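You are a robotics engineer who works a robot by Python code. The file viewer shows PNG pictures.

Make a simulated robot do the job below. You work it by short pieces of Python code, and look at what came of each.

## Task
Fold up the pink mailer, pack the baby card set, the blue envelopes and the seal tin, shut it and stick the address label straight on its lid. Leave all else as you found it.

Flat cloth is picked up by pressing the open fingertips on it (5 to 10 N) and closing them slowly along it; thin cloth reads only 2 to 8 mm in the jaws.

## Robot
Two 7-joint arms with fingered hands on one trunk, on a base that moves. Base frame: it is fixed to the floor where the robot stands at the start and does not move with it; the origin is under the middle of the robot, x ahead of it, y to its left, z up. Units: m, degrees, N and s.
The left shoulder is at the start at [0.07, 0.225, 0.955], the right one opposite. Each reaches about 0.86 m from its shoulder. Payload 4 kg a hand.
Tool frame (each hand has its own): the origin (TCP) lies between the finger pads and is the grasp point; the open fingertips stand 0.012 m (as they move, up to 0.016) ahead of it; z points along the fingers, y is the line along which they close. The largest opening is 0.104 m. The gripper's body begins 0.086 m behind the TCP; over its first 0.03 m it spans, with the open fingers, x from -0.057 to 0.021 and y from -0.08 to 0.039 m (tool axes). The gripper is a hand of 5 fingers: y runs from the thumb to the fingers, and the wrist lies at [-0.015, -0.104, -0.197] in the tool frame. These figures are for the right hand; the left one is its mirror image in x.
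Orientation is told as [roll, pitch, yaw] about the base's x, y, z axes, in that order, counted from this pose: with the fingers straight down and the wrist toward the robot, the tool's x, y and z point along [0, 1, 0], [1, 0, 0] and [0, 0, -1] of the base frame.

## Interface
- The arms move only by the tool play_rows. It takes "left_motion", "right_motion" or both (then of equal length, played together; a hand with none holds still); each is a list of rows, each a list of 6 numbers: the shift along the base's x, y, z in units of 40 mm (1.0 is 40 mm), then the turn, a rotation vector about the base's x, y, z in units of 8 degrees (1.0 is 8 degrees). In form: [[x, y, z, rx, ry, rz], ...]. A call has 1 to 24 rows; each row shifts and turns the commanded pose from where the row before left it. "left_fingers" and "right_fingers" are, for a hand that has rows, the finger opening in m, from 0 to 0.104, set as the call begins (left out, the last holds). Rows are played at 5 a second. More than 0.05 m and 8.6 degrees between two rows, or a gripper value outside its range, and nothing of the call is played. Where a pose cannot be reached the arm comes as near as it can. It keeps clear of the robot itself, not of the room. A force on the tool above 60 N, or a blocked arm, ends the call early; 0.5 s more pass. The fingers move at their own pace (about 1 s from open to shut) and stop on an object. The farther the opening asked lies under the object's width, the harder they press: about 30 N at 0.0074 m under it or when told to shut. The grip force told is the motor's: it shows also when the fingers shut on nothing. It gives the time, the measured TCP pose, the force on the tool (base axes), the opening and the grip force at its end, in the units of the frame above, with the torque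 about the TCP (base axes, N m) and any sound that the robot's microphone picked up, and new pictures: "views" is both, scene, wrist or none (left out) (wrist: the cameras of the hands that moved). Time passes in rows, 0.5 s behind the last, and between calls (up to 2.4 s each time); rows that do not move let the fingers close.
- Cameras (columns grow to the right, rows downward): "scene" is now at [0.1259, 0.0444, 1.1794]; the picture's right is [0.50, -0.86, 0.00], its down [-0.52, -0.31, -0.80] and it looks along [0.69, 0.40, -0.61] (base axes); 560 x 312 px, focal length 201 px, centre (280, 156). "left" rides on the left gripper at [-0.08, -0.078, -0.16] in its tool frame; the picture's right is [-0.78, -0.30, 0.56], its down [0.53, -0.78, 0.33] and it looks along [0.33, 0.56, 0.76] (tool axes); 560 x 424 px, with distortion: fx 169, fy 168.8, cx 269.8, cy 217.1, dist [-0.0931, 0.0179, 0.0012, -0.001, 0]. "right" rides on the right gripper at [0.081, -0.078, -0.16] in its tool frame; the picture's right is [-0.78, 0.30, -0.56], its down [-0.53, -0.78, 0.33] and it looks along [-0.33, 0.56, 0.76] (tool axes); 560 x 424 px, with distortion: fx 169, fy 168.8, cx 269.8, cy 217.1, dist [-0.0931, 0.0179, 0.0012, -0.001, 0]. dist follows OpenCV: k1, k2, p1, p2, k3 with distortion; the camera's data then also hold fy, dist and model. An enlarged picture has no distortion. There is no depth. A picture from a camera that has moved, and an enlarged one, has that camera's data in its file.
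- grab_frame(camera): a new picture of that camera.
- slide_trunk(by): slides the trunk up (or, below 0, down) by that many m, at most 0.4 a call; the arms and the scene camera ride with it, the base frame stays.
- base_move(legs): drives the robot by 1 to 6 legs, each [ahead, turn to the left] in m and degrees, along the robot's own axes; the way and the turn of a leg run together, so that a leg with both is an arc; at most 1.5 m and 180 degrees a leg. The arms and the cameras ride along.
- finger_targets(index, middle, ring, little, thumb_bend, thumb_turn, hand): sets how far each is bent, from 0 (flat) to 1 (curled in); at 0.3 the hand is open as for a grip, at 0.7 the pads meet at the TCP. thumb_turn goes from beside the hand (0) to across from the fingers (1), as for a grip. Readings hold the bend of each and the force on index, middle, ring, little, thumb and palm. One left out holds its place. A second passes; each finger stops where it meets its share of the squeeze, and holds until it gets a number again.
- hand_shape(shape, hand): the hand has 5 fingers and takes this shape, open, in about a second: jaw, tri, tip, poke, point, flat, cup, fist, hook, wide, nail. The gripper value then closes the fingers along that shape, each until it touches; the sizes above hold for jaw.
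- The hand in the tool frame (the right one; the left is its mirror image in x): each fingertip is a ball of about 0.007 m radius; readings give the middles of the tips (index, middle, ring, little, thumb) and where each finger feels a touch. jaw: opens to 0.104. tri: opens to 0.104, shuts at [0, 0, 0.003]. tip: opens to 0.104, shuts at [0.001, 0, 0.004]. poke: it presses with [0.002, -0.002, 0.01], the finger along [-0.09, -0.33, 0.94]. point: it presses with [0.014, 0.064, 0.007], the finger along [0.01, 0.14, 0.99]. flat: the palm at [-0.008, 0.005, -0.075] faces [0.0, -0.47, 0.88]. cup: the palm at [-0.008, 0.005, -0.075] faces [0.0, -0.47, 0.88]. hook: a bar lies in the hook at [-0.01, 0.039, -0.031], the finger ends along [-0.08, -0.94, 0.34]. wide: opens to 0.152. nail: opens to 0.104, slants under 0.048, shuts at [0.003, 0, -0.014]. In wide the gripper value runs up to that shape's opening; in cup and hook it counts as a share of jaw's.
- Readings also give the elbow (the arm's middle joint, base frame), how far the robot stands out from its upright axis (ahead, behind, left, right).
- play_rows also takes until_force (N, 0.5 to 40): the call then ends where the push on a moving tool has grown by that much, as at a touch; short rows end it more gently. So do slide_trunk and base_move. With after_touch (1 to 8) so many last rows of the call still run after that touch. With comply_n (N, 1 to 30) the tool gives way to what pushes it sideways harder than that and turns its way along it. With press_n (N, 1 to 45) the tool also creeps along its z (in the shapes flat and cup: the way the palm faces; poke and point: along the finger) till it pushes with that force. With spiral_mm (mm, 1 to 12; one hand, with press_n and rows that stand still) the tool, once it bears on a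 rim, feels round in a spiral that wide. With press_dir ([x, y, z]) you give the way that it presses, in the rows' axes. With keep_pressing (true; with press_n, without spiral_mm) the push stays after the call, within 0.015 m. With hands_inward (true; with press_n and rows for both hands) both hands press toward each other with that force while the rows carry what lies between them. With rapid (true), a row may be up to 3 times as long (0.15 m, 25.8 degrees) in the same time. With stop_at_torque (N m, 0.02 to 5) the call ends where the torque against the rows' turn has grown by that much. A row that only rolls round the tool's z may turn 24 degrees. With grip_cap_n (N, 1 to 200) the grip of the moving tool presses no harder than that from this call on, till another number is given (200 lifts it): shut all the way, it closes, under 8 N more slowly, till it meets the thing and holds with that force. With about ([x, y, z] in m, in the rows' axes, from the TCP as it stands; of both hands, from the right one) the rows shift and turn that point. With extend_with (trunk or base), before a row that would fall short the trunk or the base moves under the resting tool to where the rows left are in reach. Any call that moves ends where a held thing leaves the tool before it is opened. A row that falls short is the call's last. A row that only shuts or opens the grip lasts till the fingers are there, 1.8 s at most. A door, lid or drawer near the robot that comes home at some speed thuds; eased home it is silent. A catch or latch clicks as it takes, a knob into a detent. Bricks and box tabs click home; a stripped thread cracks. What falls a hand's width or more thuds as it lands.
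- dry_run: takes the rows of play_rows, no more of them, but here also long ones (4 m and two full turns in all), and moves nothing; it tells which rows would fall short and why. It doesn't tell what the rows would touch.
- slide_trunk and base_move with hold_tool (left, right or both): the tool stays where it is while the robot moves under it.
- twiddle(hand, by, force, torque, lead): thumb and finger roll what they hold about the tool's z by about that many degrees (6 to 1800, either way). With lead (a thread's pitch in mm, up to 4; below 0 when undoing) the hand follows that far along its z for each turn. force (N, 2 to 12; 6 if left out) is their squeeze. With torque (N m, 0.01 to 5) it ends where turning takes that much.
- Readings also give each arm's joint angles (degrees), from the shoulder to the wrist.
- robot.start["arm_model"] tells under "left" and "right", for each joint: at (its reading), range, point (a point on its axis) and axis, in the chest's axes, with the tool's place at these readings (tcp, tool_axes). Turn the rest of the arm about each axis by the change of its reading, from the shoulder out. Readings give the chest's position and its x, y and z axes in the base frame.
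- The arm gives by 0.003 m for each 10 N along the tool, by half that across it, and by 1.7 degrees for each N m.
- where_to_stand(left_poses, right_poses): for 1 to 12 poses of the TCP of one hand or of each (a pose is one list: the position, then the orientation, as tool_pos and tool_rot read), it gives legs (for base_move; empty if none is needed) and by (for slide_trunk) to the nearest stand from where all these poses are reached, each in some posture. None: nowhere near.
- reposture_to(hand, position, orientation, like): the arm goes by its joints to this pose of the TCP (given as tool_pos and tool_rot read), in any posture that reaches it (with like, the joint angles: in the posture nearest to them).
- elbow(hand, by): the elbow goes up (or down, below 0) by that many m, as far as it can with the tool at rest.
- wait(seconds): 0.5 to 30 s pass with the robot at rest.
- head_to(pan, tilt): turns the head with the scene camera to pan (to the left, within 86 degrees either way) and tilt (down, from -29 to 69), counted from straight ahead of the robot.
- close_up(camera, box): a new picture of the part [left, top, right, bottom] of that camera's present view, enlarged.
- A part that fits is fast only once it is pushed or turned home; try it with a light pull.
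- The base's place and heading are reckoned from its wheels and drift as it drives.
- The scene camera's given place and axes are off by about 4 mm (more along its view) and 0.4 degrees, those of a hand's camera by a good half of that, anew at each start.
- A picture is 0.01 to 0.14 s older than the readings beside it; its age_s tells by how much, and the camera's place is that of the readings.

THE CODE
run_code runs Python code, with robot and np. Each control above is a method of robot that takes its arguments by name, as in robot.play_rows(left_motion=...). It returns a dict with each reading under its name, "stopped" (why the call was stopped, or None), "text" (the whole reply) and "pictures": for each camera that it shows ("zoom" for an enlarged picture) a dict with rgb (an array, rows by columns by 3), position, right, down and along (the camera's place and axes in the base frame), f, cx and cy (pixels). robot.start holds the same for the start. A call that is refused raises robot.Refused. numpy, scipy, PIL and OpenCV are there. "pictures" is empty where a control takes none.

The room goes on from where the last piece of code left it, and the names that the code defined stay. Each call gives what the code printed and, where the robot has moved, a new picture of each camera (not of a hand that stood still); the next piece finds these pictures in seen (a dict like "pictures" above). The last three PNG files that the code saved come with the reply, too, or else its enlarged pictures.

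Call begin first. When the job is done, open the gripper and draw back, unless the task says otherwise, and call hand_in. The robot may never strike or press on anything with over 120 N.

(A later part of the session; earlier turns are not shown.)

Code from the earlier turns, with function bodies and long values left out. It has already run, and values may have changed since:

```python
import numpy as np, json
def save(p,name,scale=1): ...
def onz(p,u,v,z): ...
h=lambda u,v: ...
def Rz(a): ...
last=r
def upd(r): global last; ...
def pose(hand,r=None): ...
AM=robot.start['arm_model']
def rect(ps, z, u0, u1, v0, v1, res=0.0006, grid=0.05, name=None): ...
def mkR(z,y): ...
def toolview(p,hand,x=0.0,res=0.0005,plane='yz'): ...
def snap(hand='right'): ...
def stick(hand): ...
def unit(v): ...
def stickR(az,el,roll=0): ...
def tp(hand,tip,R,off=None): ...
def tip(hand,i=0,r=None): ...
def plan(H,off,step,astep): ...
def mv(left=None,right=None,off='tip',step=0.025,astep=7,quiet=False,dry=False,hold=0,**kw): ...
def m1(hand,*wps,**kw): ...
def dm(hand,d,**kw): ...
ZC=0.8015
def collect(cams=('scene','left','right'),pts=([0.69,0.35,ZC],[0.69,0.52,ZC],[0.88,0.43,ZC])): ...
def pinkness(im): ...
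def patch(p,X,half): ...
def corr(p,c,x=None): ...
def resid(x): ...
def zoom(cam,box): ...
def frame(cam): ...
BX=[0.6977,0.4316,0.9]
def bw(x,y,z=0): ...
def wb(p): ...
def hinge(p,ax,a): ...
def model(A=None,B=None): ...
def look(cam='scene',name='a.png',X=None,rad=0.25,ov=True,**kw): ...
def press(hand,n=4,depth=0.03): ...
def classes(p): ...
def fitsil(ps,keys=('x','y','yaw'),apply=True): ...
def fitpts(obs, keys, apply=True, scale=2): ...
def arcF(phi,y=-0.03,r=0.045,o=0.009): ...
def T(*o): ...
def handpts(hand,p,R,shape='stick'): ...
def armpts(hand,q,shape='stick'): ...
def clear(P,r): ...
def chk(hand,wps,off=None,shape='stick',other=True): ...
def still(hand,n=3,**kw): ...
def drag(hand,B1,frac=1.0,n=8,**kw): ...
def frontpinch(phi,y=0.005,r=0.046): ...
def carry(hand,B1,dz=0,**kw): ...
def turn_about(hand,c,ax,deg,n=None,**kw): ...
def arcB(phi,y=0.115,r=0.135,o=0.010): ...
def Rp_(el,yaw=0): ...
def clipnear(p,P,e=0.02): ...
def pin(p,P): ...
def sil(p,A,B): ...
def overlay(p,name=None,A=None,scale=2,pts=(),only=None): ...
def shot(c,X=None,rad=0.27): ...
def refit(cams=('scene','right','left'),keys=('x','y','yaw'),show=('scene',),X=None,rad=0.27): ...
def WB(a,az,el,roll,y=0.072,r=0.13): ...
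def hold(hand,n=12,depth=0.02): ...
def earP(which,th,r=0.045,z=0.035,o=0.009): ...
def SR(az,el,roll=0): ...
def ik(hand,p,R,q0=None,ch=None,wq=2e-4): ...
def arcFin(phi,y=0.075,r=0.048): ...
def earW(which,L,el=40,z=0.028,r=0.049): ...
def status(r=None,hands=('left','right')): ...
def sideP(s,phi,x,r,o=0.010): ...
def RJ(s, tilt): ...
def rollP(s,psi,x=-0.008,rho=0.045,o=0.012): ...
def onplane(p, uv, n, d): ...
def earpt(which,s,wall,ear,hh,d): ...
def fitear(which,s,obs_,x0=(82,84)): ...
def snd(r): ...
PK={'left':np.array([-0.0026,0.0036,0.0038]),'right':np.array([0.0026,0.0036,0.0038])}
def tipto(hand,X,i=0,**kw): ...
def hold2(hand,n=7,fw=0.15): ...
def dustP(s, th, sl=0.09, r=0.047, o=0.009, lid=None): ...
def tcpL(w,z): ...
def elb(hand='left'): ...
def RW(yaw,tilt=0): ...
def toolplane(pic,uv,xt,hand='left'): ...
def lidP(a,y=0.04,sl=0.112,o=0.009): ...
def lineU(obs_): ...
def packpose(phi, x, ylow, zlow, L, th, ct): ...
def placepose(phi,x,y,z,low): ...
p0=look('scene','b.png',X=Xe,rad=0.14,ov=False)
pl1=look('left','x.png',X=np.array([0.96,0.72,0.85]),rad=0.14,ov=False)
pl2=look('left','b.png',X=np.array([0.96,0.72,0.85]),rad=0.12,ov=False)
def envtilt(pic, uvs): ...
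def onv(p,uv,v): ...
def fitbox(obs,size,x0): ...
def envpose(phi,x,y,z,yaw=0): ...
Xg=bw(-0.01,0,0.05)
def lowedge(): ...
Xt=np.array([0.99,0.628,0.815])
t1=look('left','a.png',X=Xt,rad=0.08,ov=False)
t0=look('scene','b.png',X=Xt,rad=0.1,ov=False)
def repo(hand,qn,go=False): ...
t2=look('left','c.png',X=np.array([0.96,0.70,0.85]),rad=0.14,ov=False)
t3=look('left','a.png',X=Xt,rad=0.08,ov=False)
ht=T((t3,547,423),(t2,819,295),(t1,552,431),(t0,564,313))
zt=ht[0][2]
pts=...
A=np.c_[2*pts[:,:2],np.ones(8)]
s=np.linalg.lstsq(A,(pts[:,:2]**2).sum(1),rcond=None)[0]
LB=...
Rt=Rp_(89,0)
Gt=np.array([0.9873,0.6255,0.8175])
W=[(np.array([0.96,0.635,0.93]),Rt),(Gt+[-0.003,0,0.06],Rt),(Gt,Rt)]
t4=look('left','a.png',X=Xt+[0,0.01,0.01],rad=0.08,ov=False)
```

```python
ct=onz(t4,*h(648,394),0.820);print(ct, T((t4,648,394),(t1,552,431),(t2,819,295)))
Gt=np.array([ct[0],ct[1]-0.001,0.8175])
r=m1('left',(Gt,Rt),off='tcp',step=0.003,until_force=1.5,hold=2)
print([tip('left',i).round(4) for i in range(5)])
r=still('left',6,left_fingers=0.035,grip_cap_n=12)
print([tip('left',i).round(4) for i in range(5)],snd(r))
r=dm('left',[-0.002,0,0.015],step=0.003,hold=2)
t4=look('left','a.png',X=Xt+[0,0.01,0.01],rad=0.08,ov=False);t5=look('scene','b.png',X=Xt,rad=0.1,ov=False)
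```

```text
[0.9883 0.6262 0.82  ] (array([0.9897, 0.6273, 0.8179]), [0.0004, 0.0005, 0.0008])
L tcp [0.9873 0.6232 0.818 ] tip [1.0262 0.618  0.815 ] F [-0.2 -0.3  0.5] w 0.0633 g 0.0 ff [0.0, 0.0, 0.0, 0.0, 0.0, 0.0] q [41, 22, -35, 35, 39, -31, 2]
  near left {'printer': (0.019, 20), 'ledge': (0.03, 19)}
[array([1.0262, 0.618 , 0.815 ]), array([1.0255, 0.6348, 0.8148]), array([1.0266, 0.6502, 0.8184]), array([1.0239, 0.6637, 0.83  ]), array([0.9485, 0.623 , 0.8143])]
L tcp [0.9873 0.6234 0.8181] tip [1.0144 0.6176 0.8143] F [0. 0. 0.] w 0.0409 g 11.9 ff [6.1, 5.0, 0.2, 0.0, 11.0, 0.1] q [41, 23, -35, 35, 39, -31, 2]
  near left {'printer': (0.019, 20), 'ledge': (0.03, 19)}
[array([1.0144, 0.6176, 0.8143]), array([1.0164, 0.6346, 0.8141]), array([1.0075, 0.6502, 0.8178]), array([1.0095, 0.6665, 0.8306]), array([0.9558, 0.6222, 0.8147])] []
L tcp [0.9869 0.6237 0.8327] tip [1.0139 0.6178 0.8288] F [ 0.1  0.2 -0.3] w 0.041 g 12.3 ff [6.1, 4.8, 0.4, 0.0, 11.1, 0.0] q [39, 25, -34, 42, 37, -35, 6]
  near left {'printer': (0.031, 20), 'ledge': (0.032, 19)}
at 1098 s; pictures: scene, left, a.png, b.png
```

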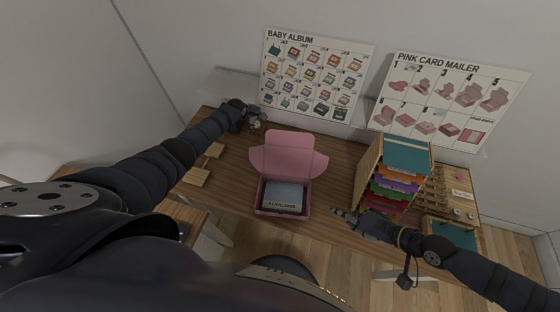

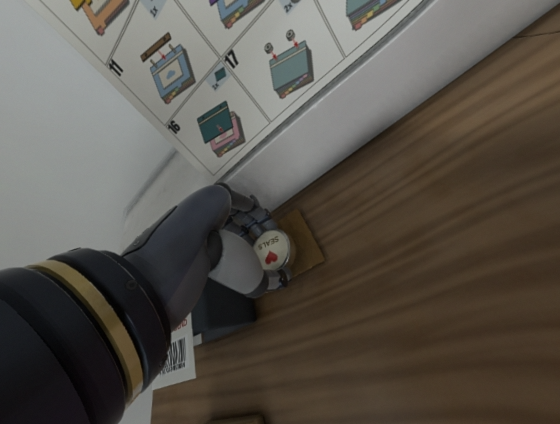

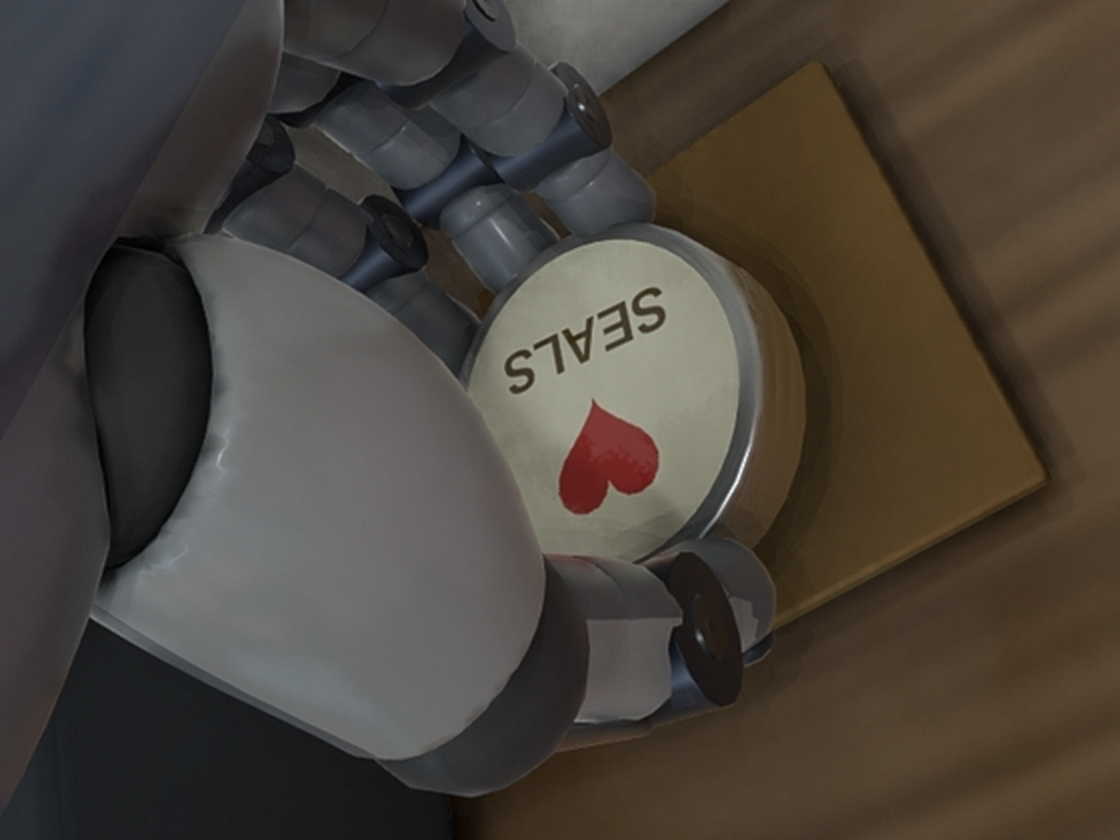

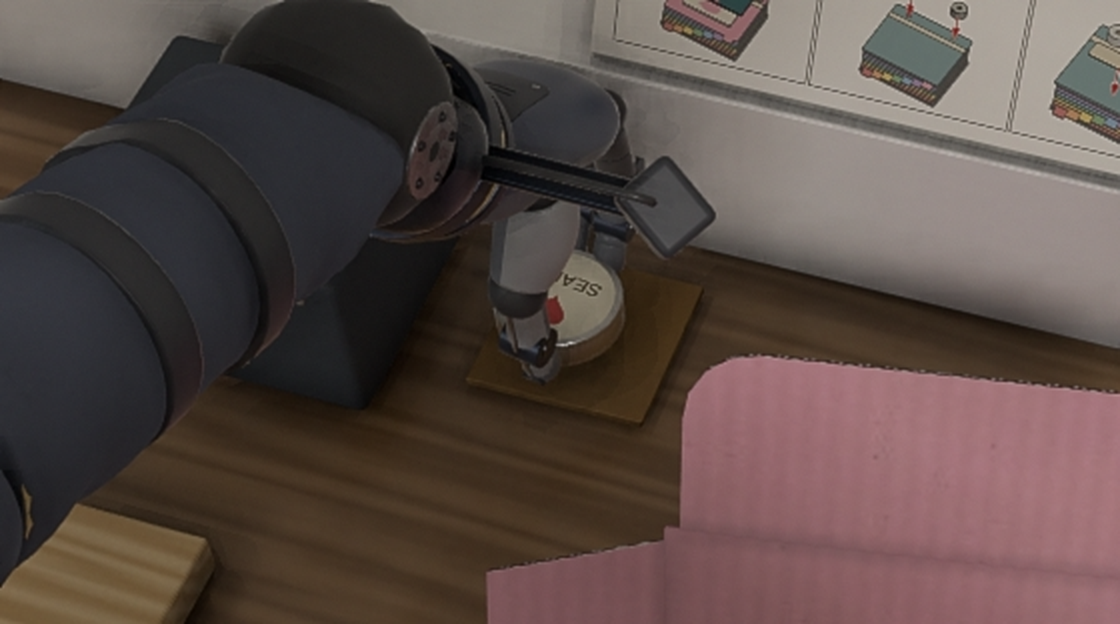

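```python
Rt2=Rp_(89,BX[2])
W=[(np.array([0.975,0.628,0.89]),Rt),(np.array([0.94,0.65,0.925]),Rt),(np.array([0.84,0.69,0.925]),Rt),(np.array([0.72,0.68,0.915]),Rt),(np.array([0.665,0.60,0.91]),Rp_(89,5)),(np.array([0.66,0.50,0.905]),Rt2),(bw(-0.01,0,0.10),Rt2)]
chk('left',W+[(bw(0,0,0.035),Rt2)],off=np.zeros(3),shape='x')
r=m1('left',*W[:4],off='tcp',step=0.02);print(elb('left'))
r=m1('left',*W[4:],off='tcp',step=0.02,hold=1);print(elb('left'),snd(r))
q1=look('right','a.png',X=Xg,rad=0.14,ov=False);q2=look('left','b.png',X=Xg,rad=0.13,ov=False)
```

```text
[0.975 0.628 0.89 ] [36, 32, -33, 59, 35, -46, 13] err 0.000 0.0 {} other 0.439
[0.94  0.65  0.925] [30, 40, -30, 74, 37, -51, 16] err 0.000 0.0 {} other 0.451
[0.84  0.69  0.925] [10, 55, -22, 94, 40, -48, 24] err 0.000 0.0 {} other 0.455
[0.72  0.68  0.915] [-23, 64, -8, 113, 27, -40, 43] err 0.000 0.0 {} other 0.430
[0.665 0.6   0.91 ] [-28, 50, -10, 127, 7, -55, 51] err 0.000 0.0 {} other 0.348
[0.66  0.5   0.905] [-19, 30, -24, 129, -12, -73, 53] err 0.000 0.0 {} other 0.243
[0.677 0.386 0.902] [-8, 15, -39, 120, -25, -82, 54] err 0.000 0.0 {} other 0.141
[0.687 0.388 0.836] [-8, 15, -40, 108, -26, -72, 60] err 0.000 0.0 {} other 0.112
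L tcp [0.7177 0.6783 0.9151] tip [0.7448 0.6727 0.9113] F [ 0.3 -0.1 -0.2] w 0.0409 g 11.9 ff [6.1, 4.9, 0.3, 0.0, 11.0, 0.1] q [-23, 65, -9, 114, 26, -40, 46]
[0.349 0.82  1.22 ]
L tcp [0.6797 0.388  0.903 ] tip [0.7073 0.3879 0.8992] F [0.4 0.3 0. ] w 0.041 g 12.2 ff [6.2, 4.7, 0.4, 0.1, 11.2, 0.0] q [-8, 14, -39, 120, -25, -82, 54]
[0.348 0.588 1.037] []
at 1106 s; pictures: scene, left, a.png, b.png
```

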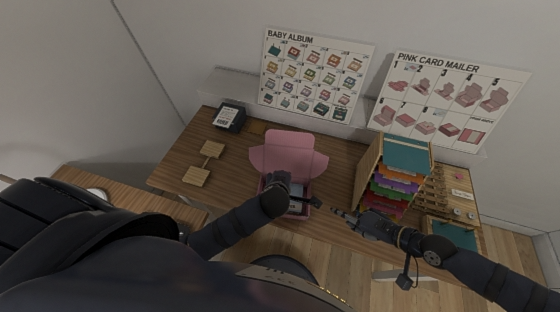

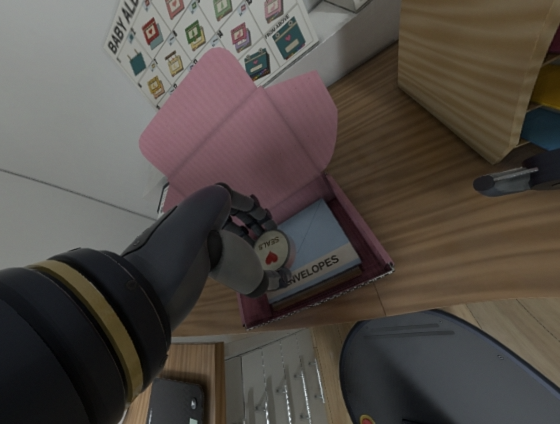

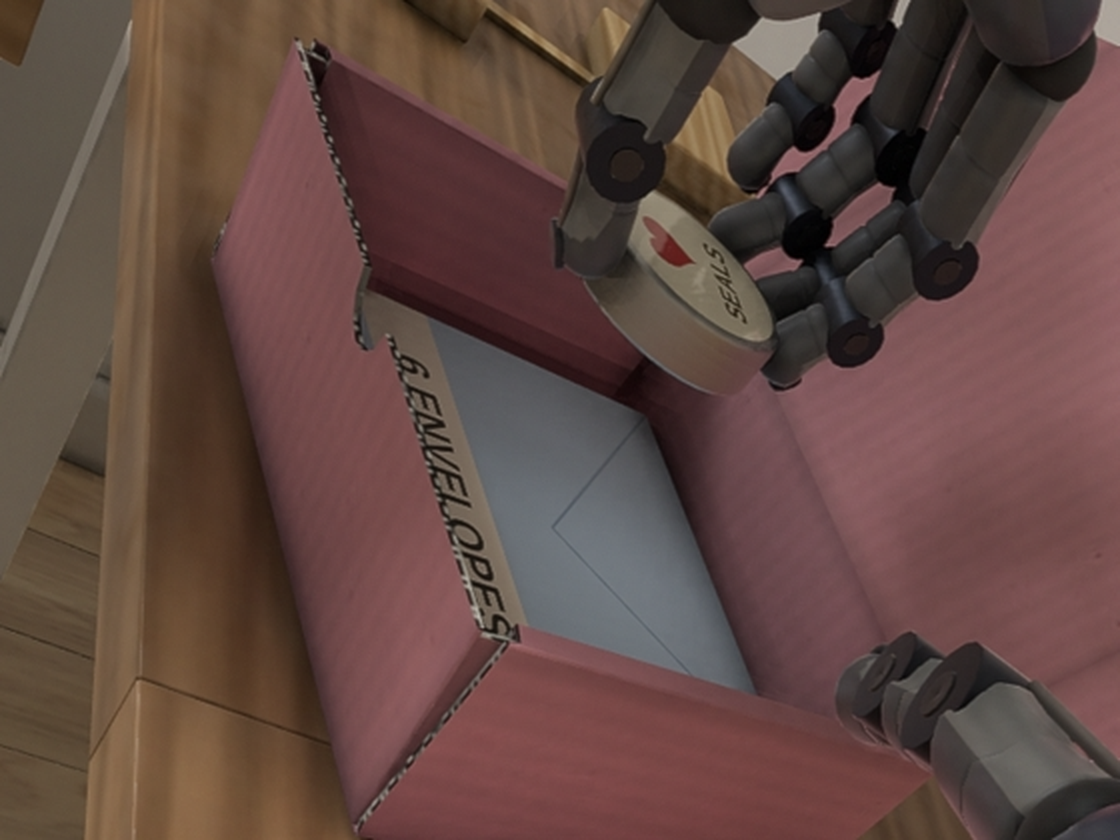

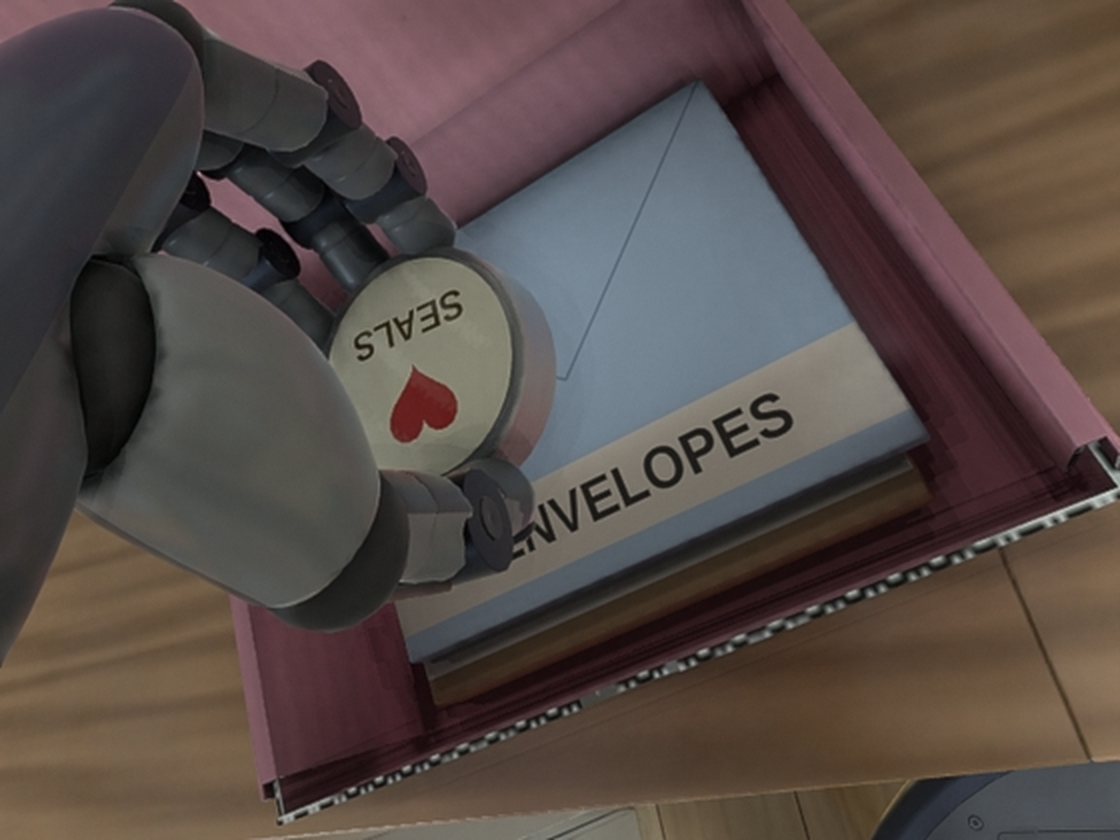

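```python
for uv in [(436,706),(934,498)]: print('card front',onplane(q2,uv,[0,0,1],0.014).round(4))
for uv in [(282,820),(1115,486)]: print('rim',onplane(q2,uv,[0,0,1],0.0635).round(4))
r=m1('left',(bw(0.0,-0.002,0.075),Rt2),(bw(0.001,-0.002,0.045),Rt2),off='tcp',step=0.008,until_force=1.5,hold=1)
r=dm('left',[0,0,-0.013],step=0.0015,until_force=1.2);print(wb(pose('left')[0]).round(4))
q1=look('right','a.png',X=Xg,rad=0.14,ov=False);q2=look('left','b.png',X=Xg,rad=0.13,ov=False)
```

```text
card front [-0.0564  0.0757  0.014 ]
card front [-0.0578 -0.0631  0.014 ]
rim [-0.0711  0.0919  0.0635]
rim [-0.0722 -0.0905  0.0635]
L tcp [0.6867 0.3855 0.8437] tip [0.7144 0.3854 0.8398] F [-0.3 -0.4 -0.6] w 0.041 g 11.2 ff [6.1, 4.8, 0.6, 0.1, 11.0, 0.0] q [-8, 14, -39, 109, -26, -72, 59]
L tcp [0.6861 0.386  0.8385] tip [0.7138 0.3859 0.8347] F [ 0.6 -0.1  1.2] w 0.0414 g 11.9 ff [6.3, 5.2, 0.4, 0.1, 11.5, 0.0] q [-8, 14, -39, 108, -26, -71, 59]
  >> stopped in row 7 (left hand): the force on the tool changed by as much as was asked; the commanded pose now lies on the row's line, as far along as the tool got ["stopped in row 7 (left hand): the force on the tool changed by as much as was asked; the commanded pose now lies on the row's line, as far along as the tool got"]
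[-0.0009 -0.0022  0.037 ]
at 1111 s; pictures: scene, left, a.png, b.png
```

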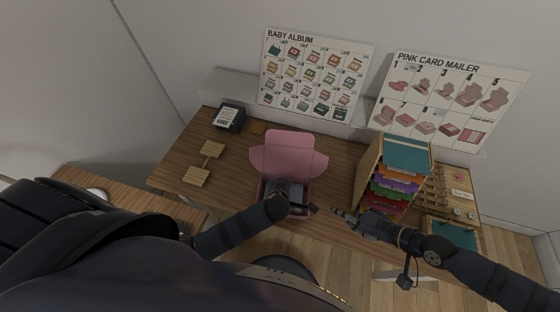

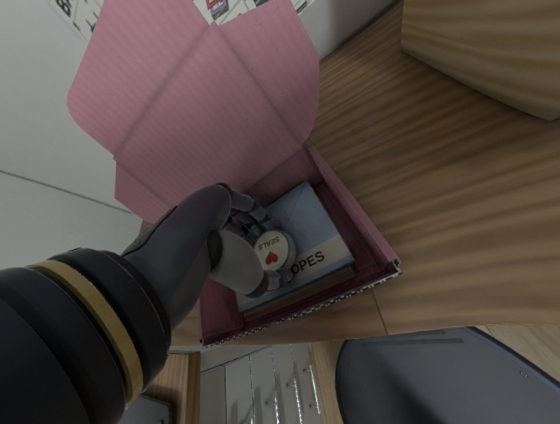

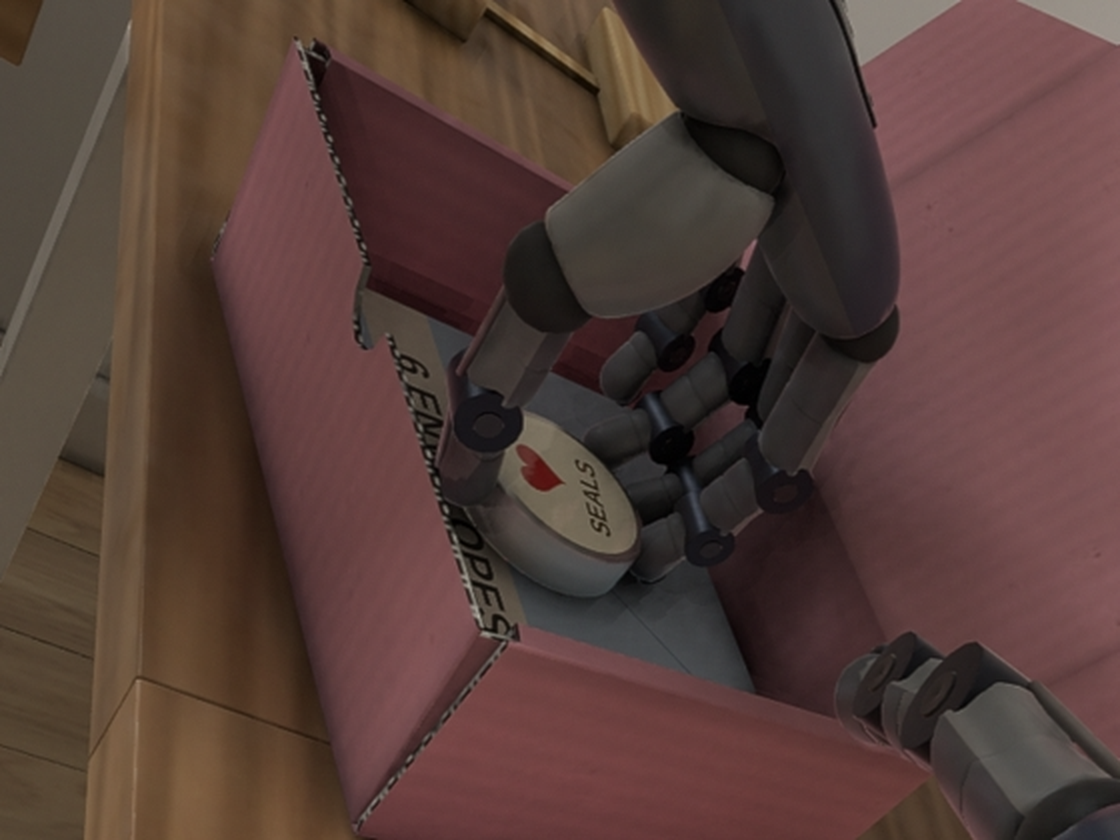

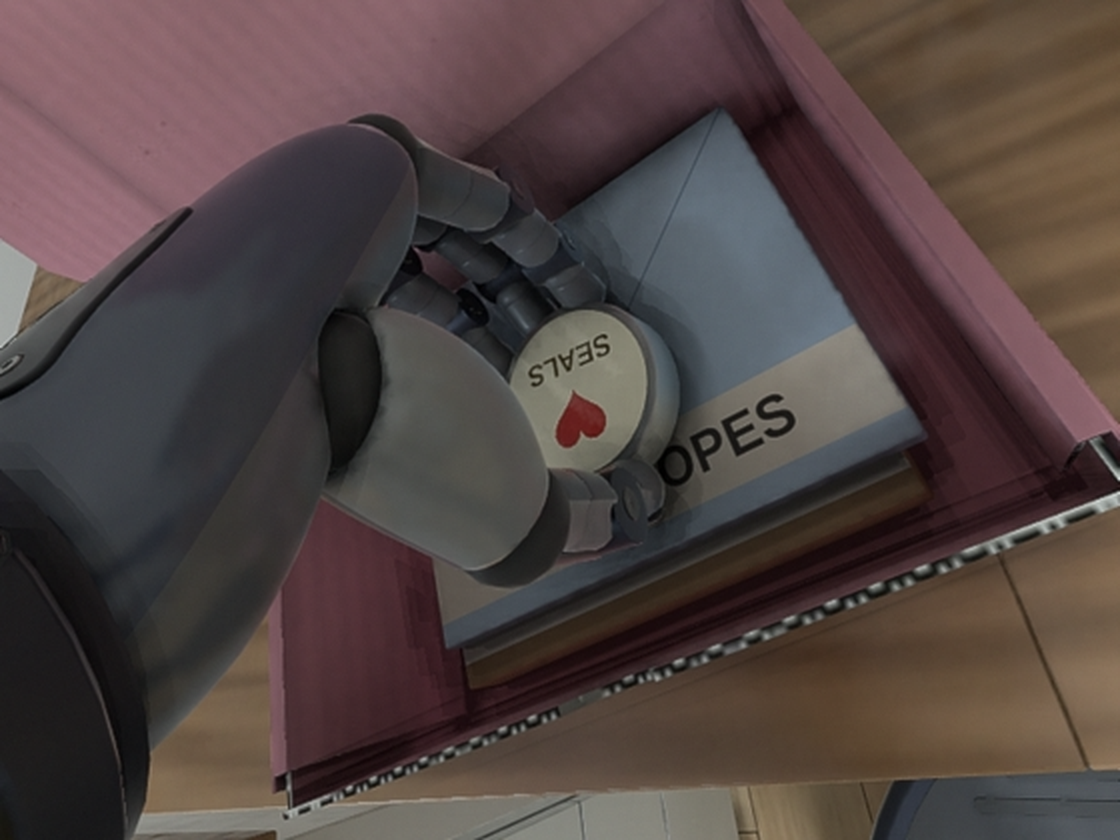

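```python
r=still('left',4,left_fingers=0.056,grip_cap_n=30);print(snd(r))
r=dm('left',[0,0,0.06],step=0.008,until_force=2)
r=m1('left',(np.array([0.665,0.50,0.915]),Rp_(78,0)),(np.array([0.68,0.60,0.91]),Rp_(75,-15)),off='tcp',step=0.02);print(elb('left'))
ps=refit(cams=('scene','right','left'),keys=('x','y','yaw'),show=('scene','left'))
b=frame('scene');save(zoom('scene',[372,90,490,156]),'c.png',2)
```

```text
L tcp [0.6861 0.386  0.8382] tip [0.7214 0.388  0.835 ] F [-0.1 -0.2  0.4] w 0.0563 g 0.0 ff [0.0, 0.0, 0.0, 0.0, 0.1, 0.0] q [-8, 14, -39, 108, -26, -71, 59]
[]
L tcp [0.686  0.3858 0.8974] tip [0.7213 0.3879 0.8942] F [-0.5 -0.2 -0.3] w 0.0564 g 0.0 ff [0.0, 0.0, 0.0, 0.0, 0.0, 0.0] q [-8, 13, -38, 118, -24, -81, 53]
L tcp [0.6824 0.6002 0.9103] tip [0.7146 0.5862 0.9157] F [-0.4 -0.8 -0.6] w 0.0565 g 0.1 ff [0.0, 0.1, 0.1, 0.0, 0.1, 0.0] q [-34, 63, -14, 120, -12, -24, 65]
[0.32  0.815 1.221]
fit [ 0.6853  0.3895 11.2332] {} 9368.0
at 1118 s; pictures: scene, left, a.png, b.png, c.png
```

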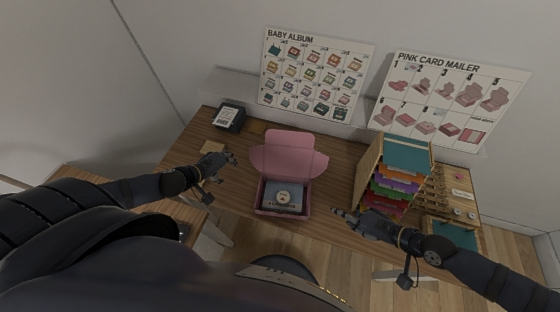

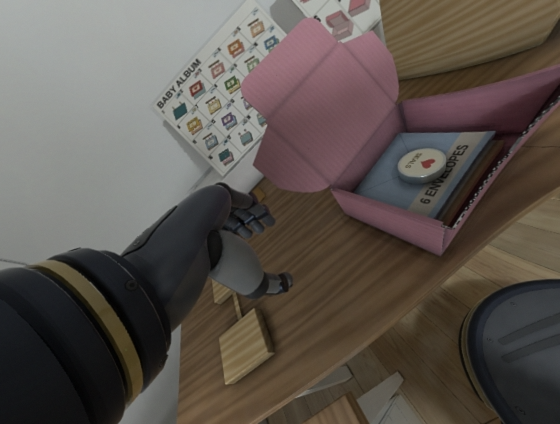

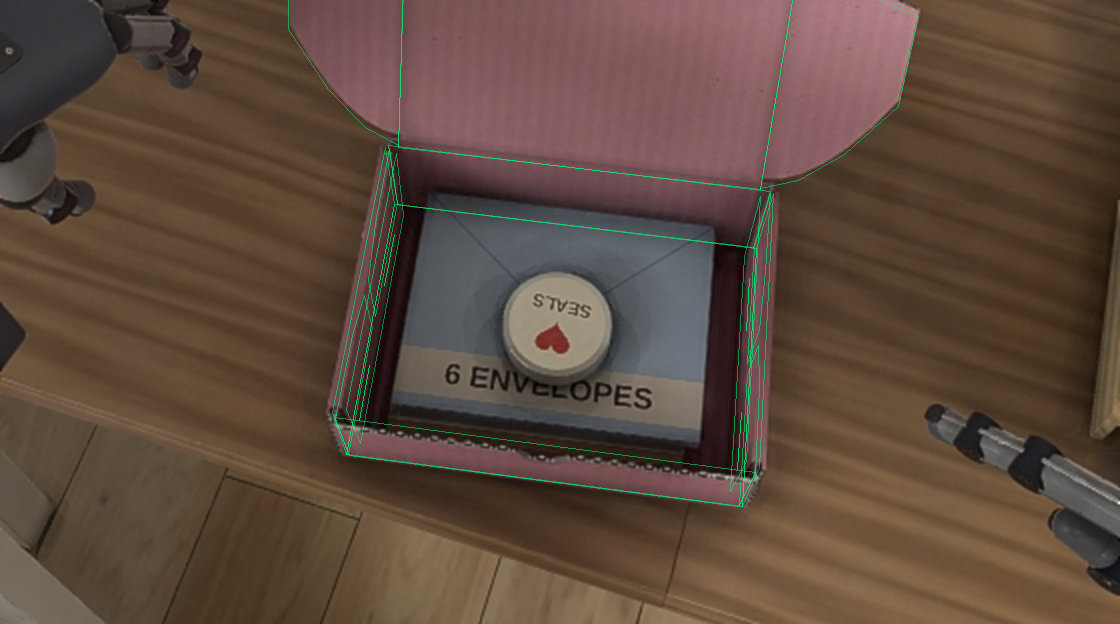

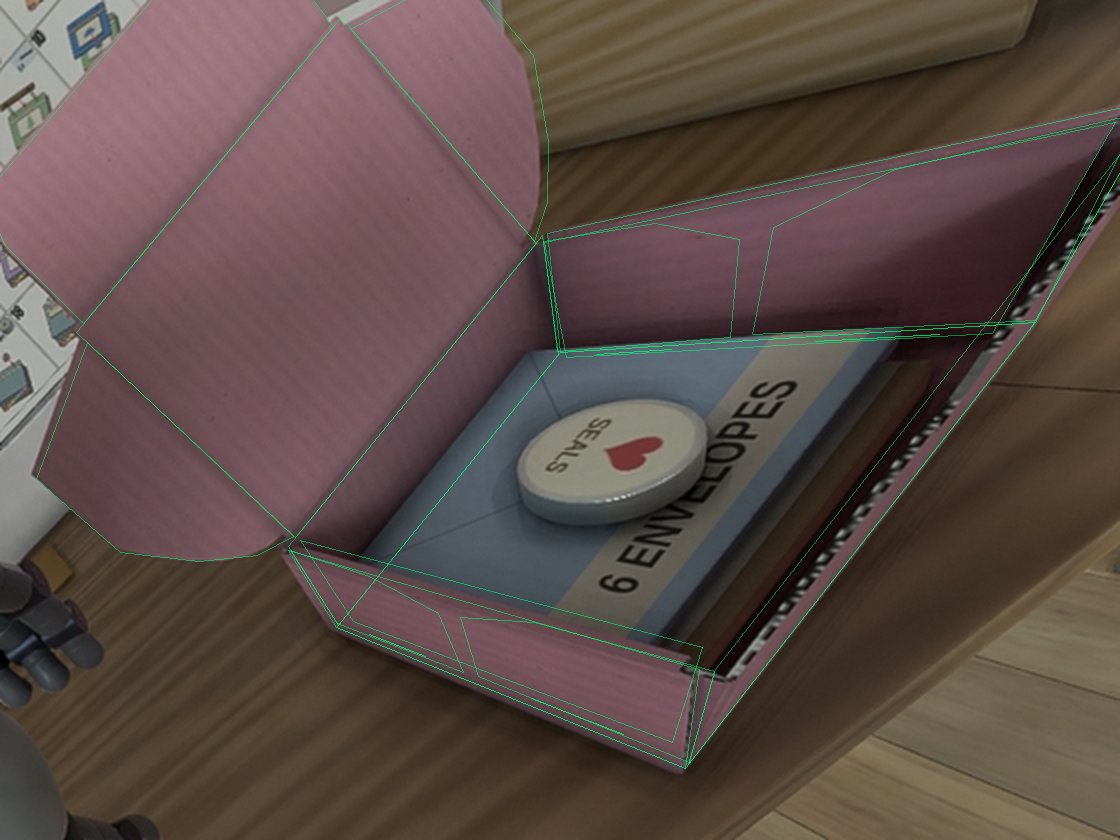

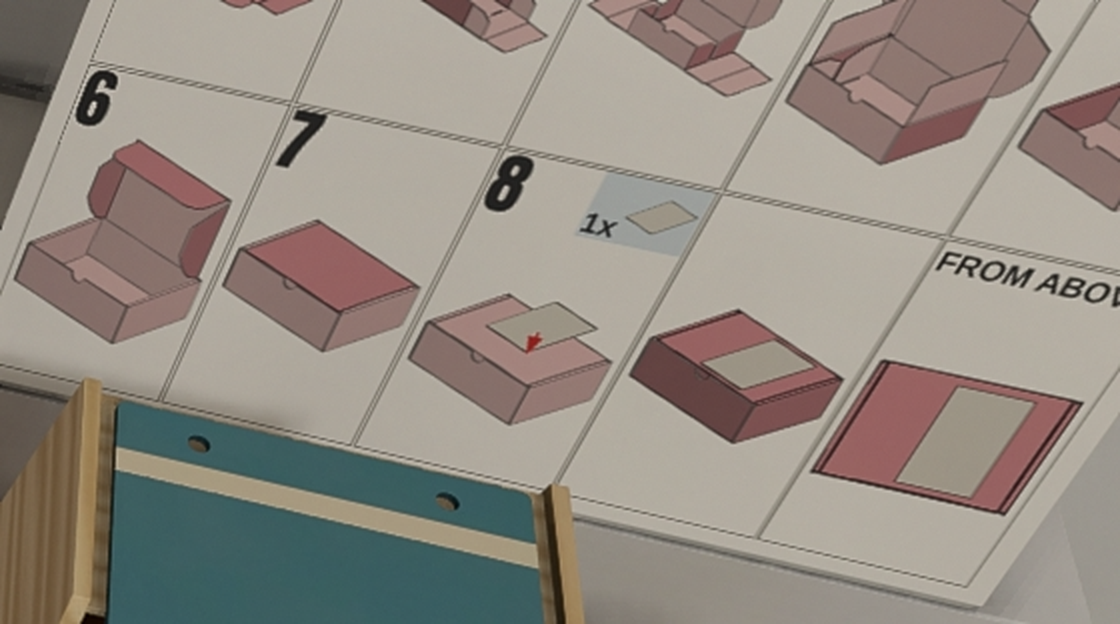

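```python
print(AM['left']['range'],AM['right']['range'])
M=model();print({k:np.round([wb(p) for p in M[k]],3).tolist() for k in ('lid','tuck','dustL')})
def lidF(a):
    model({'lid':a});Tl=model.T['lid'];o=(Tl@np.array([0.131,0,0,1]))[:3];return o,Tl[:3,:3]
o,Rl=lidF(0);print(wb(o),(Rz(-BX[2])@Rl).round(2))
W=[(lidP(-27,0.02,0.215,0)+[-0.0,0,0],Rp_(80,BX[2]))]+[(lidP(a,0.02,0.172,0),Rp_(min(82,90-a*0.8),BX[2])) for a in (-27,-10,10,30,50)]
chk('left',W,off=np.zeros(3),shape='x')
```

```text
[[-66.0, 170.0], [-23.0, 147.0], [-147.0, 147.0], [2.0, 144.0], [-164.0, 164.0], [-115.0, 115.0], [-172.0, 172.0]] [[-66.0, 170.0], [-23.0, 147.0], [-147.0, 147.0], [2.0, 144.0], [-164.0, 164.0], [-115.0, 115.0], [-172.0, 172.0]]
{'lid': [[0.067, -0.088, 0.065], [0.128, -0.088, 0.179], [0.128, 0.088, 0.179], [0.067, 0.088, 0.065]], 'tuck': [[0.128, -0.083, 0.179], [0.145, -0.083, 0.217], [0.15, -0.078, 0.228], [0.152, -0.066, 0.233], [0.152, 0.066, 0.233], [0.15, 0.078, 0.228], [0.145, 0.083, 0.217], [0.128, 0.083, 0.179]], 'dustL': [[0.068, 0.088, 0.066], [0.073, 0.105, 0.071], [0.083, 0.124, 0.086], [0.099, 0.144, 0.111], [0.122, 0.144, 0.154], [0.125, 0.088, 0.174]]}
[0.0671 0.     0.065 ] [[ 0.02 -0.   -1.  ]
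 [ 0.    1.   -0.  ]
 [ 1.    0.    0.02]]
[0.846 0.442 1.056] [26, 25, -37, 117, -1, -93, 51] err 0.000 0.0 {} other 0.290
[0.826 0.438 1.018] [22, 25, -38, 117, -2, -90, 53] err 0.000 0.0 {} other 0.260
[0.779 0.429 1.035] [18, 25, -40, 127, -5, -98, 55] err 0.000 0.0 {} other 0.255
[0.721 0.417 1.036] [13, 26, -45, 135, -12, -103, 57] err 0.000 0.0 {} other 0.244
[0.665 0.406 1.017] [2, 31, -63, 138, -45, -95, 70] err 0.000 0.0 {} other 0.209
[0.62  0.397 0.979] [-4, 32, -78, 125, -74, -93, 88] err 0.000 0.0 {} other 0.180
at 1118 s; pictures: none, as the robot has not moved
```

```python
upd(robot.hand_shape(shape='poke',hand='left'));upd(robot.hand_shape(shape='poke',hand='right'));upd(robot.wait(seconds=0.5))
for hd in ('left','right'):
    p,R=pose(hd);print(hd,(R.T@(tip(hd,0)-p)).round(4))
RL_=Rp_(50,-12);RR_=Rp_(50,35)
WL=[(np.array([0.62,0.54,0.89]),Rp_(58,-12)),(bw(-0.092,0.065,0.075),RL_),(bw(-0.088,0.06,0.038),RL_)]
WR=[(np.array([0.61,0.24,0.89]),Rp_(40,45)),(bw(-0.092,-0.065,0.075),RR_),(bw(-0.088,-0.06,0.038),RR_)]
chk('left',WL,off=PK['left'],shape='x');chk('right',WR,off=PK['right'],shape='x')
mv(left=WL,right=WR,off=PK,dry=True)
```

```text
left [-0.0019  0.001   0.0032]
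right [0.002  0.0017 0.0033]
[0.62 0.54 0.89] [-41, 53, -27, 117, -85, -35, 119] err 0.000 0.0 {} other 0.366
[0.582 0.435 0.876] [-37, 37, -41, 110, -105, -43, 120] err 0.000 0.0 {} other 0.281
[0.587 0.431 0.84 ] [-32, 34, -43, 102, -109, -44, 125] err 0.000 0.0 {} other 0.279
[0.61 0.24 0.89] [1, 47, -73, 102, 56, 37, -33] err 0.000 0.0 {} other 0.322
[0.608 0.308 0.876] [-5, 34, -70, 106, 94, 34, -77] err 0.000 0.0 {} other 0.247
[0.611 0.314 0.84 ] [-2, 31, -73, 97, 86, 35, -68] err 0.000 0.0 {} other 0.257
14 every row is in reach
left fingertips at the last pose, as now bent (base frame): [[0.726, -0.002, 0.839], [0.711, 0.032, 0.874], [0.718, 0.048, 0.878], [0.723, 0.06, 0.882], [0.702, 0.019, 0.87]]
right fingertips at the last pose, as now bent (base frame): [[0.675, -0.114, 0.838], [0.638, -0.124, 0.873], [0.63, -0.14, 0.877], [0.624, -0.151, 0.881], [0.643, -0.109, 0.869]]
at 1122 s; pictures: scene, right, left
```

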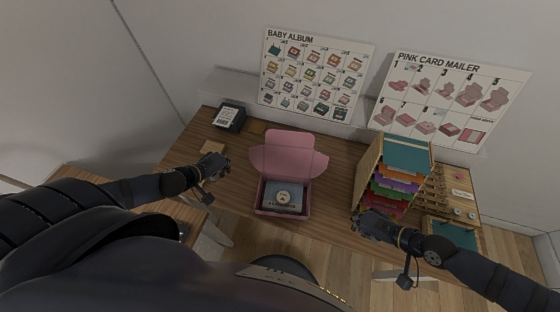

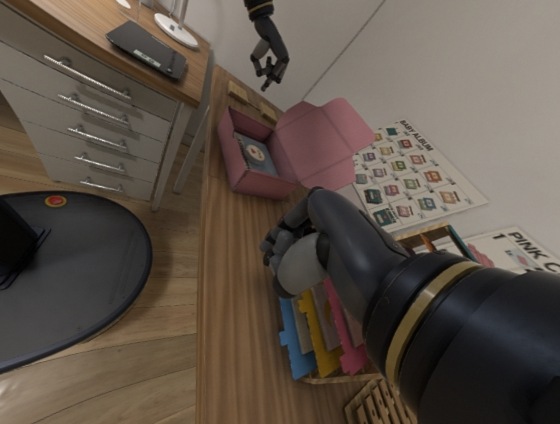

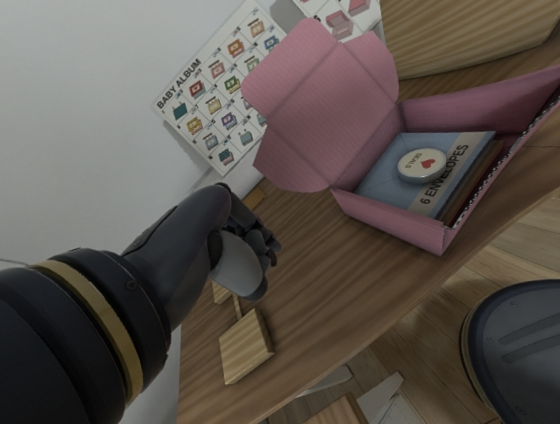

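```python
RL_=Rp_(64,-8);RR_=Rp_(64,32)
WL=[(np.array([0.625,0.55,0.89]),Rp_(68,-10)),(bw(-0.09,0.065,0.08),RL_),(bw(-0.086,0.06,0.04),RL_)]
WR=[(np.array([0.62,0.24,0.89]),Rp_(50,45)),(bw(-0.09,-0.065,0.08),RR_),(bw(-0.086,-0.06,0.04),RR_)]
chk('left',WL,off=PK['left'],shape='x');chk('right',WR,off=PK['right'],shape='x')
r=mv(left=WL[:1],right=WR[:1],off=PK,step=0.02);print(elb('left'))
r=mv(left=WL[1:],right=WR[1:],off=PK,step=0.015,hold=1);print(elb('left'))
print(wb(tip('left',0)).round(4),wb(tip('right',0)).round(4))
look('scene','a.png',rad=0.22,ov=False)
```

```text
[0.625 0.55  0.89 ] [-46, 44, -12, 123, -45, -23, 78] err 0.000 0.0 {'lamp': (0.029, 5)} other 0.356
[0.584 0.436 0.882] [-46, 23, -25, 122, -70, -27, 78] err 0.000 0.0 {} other 0.270
[0.589 0.432 0.842] [-42, 21, -25, 113, -79, -25, 88] err 0.000 0.0 {} other 0.268
[0.62 0.24 0.89] [7, 50, -77, 109, 83, 28, -55] err 0.000 0.0 {} other 0.314
[0.61  0.308 0.882] [8, 35, -81, 115, 132, 48, -104] err 0.000 0.0 {} other 0.234
[0.613 0.314 0.842] [7, 31, -81, 106, 126, 44, -98] err 0.000 0.0 {} other 0.238
L tcp [0.6186 0.5547 0.8926] tip [0.6204 0.5524 0.89  ] F [-0.1  0.   0.9] w 0.0003 g 0.0 ff [0.0, 0.0, 0.0, 0.0, 0.0, 0.0] q [-48, 38, -7, 123, -36, -19, 64]
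R tcp [0.6164 0.2371 0.8897] tip [0.6161 0.24   0.8877] F [ 0.1  0.4 -0.2] w 0.0002 g 0.1 ff [0.0, 0.1, 0.0, 0.0, 0.0, 0.0] q [-18, 40, -44, 109, 34, 9, -18]
  near left {'lamp': (0.01, 5)}
[0.202 0.725 1.168]
L tcp [0.5857 0.4337 0.8437] tip [0.5877 0.4315 0.8413] F [-0.1  0.6  0.1] w 0.0003 g 0.1 ff [0.0, 0.0, 0.1, 0.1, 0.0, 0.0] q [-47, 9, -15, 113, -80, -12, 80]
R tcp [0.61   0.3071 0.8434] tip [0.6098 0.3097 0.841 ] F [-0.7 -0.2  0.6] w 0.0002 g 0.1 ff [0.1, 0.0, 0.1, 0.1, 0.0, 0.0] q [-33, 2, -26, 106, 14, -14, -30]
[0.153 0.572 1.12 ]
[-0.0876  0.0602  0.0398] [-0.0896 -0.0636  0.0395]
at 1127 s; pictures: scene, right, left, a.png
```

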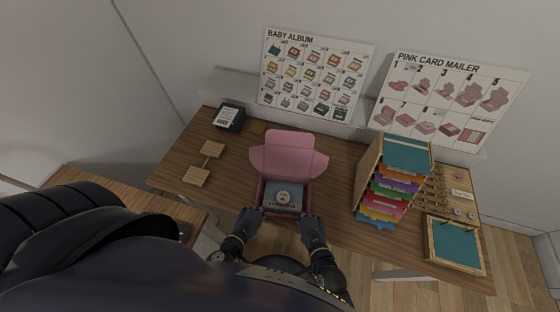

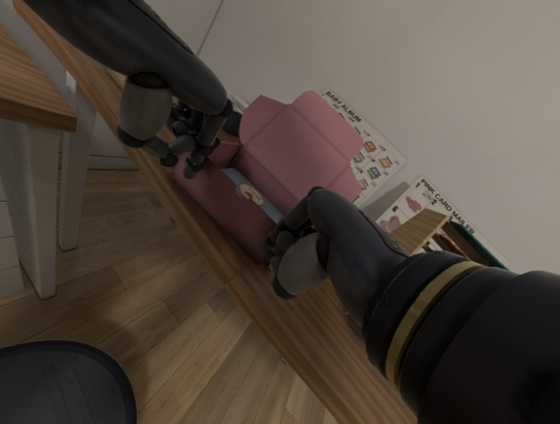

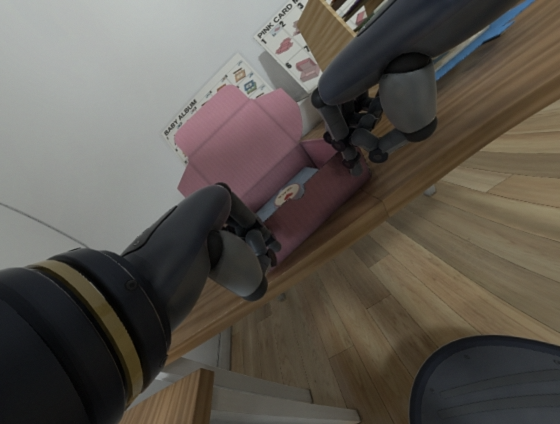

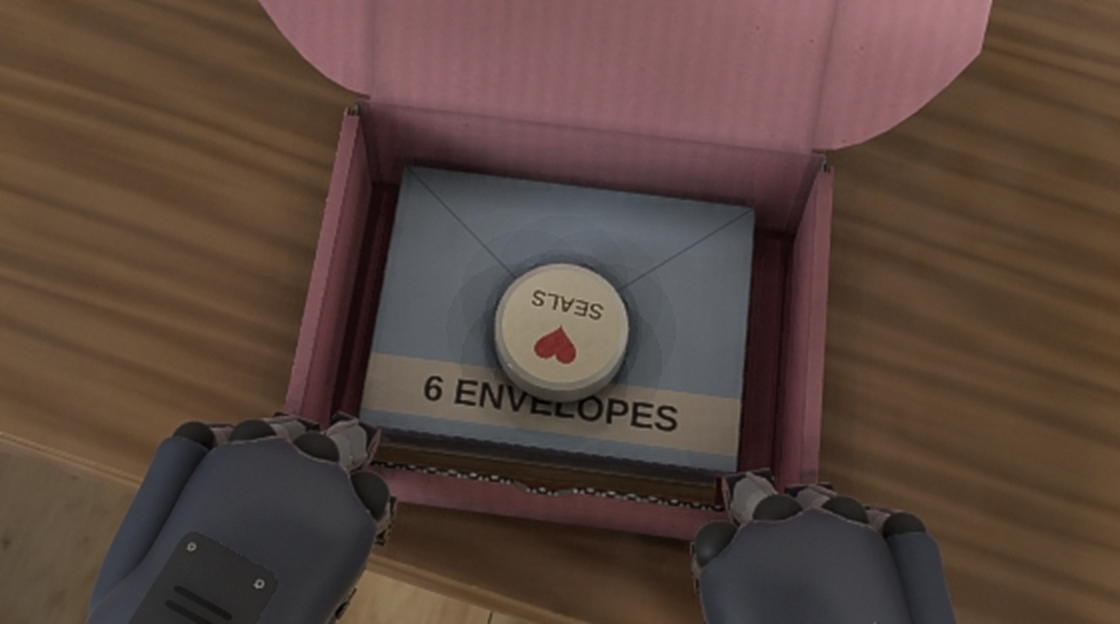

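```python
B0=np.array(BX);B1=np.array([0.775,0.405,6.0])
def inB(B,x,y,z): return np.array([B[0],B[1],ZC])+Rz(B[2])@np.array([x,y,z])
Bs=[B0+(B1-B0)*t for t in (0,0.5,1)]
r=mv(left=[(inB(B,-0.079,0.06,0.04),RL_) for B in Bs],right=[(inB(B,-0.079,-0.062,0.04),RR_) for B in Bs],off=PK,step=0.006,until_force=4,hold=1);print(snd(r))
r=mv(left=[(inB(B1,-0.10,0.065,0.05),RL_),(inB(B1,-0.10,0.13,0.09),RL_)],right=[(inB(B1,-0.10,-0.067,0.05),RR_),(inB(B1,-0.11,-0.15,0.09),Rp_(64,45))],off=PK,step=0.015);print(elb('left'))
BX[:]=list(B1)
ps=refit(cams=('scene','right','left'),keys=('x','y','yaw','lid'),show=('scene','right'),X=bw(0.03,0,0.08),rad=0.3)
```

```text
L tcp [0.6862 0.4595 0.8438] tip [0.6873 0.4572 0.841 ] F [0.2 0.5 1.7] w 0.0003 g 0.0 ff [0.4, 0.0, 0.0, 0.1, 0.0, 0.0] q [-27, 23, -23, 108, -50, -24, 68]
R tcp [0.7012 0.3292 0.845 ] tip [0.7022 0.3323 0.8422] F [ 0.9 -0.2  0.3] w 0.0002 g 0.0 ff [0.1, 0.0, 0.0, 0.0, 0.1, 0.0] q [-18, -2, -26, 97, 10, -20, -22]
[]
L tcp [0.6569 0.5279 0.8944] tip [0.6582 0.5259 0.8915] F [ 0.3 -0.3  0.6] w 0.0003 g 0.1 ff [0.0, 0.0, 0.0, 0.1, 0.0, 0.0] q [-38, 36, -15, 121, -44, -24, 70]
R tcp [0.6789 0.2406 0.8924] tip [0.6791 0.2438 0.8896] F [ 0.6 -0.1  0.5] w 0.0002 g 0.0 ff [0.0, 0.1, 0.0, 0.0, 0.0, 0.0] q [-12, 29, -33, 112, 34, -24, -20]
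  near left {'lamp': (0.039, 5)}
[0.231 0.713 1.136]
fit [0.7734 0.4054 6.3607] {'lid': np.float64(-24.3)} 5379.0
at 1134 s; pictures: scene, right, left, a.png, b.png
```

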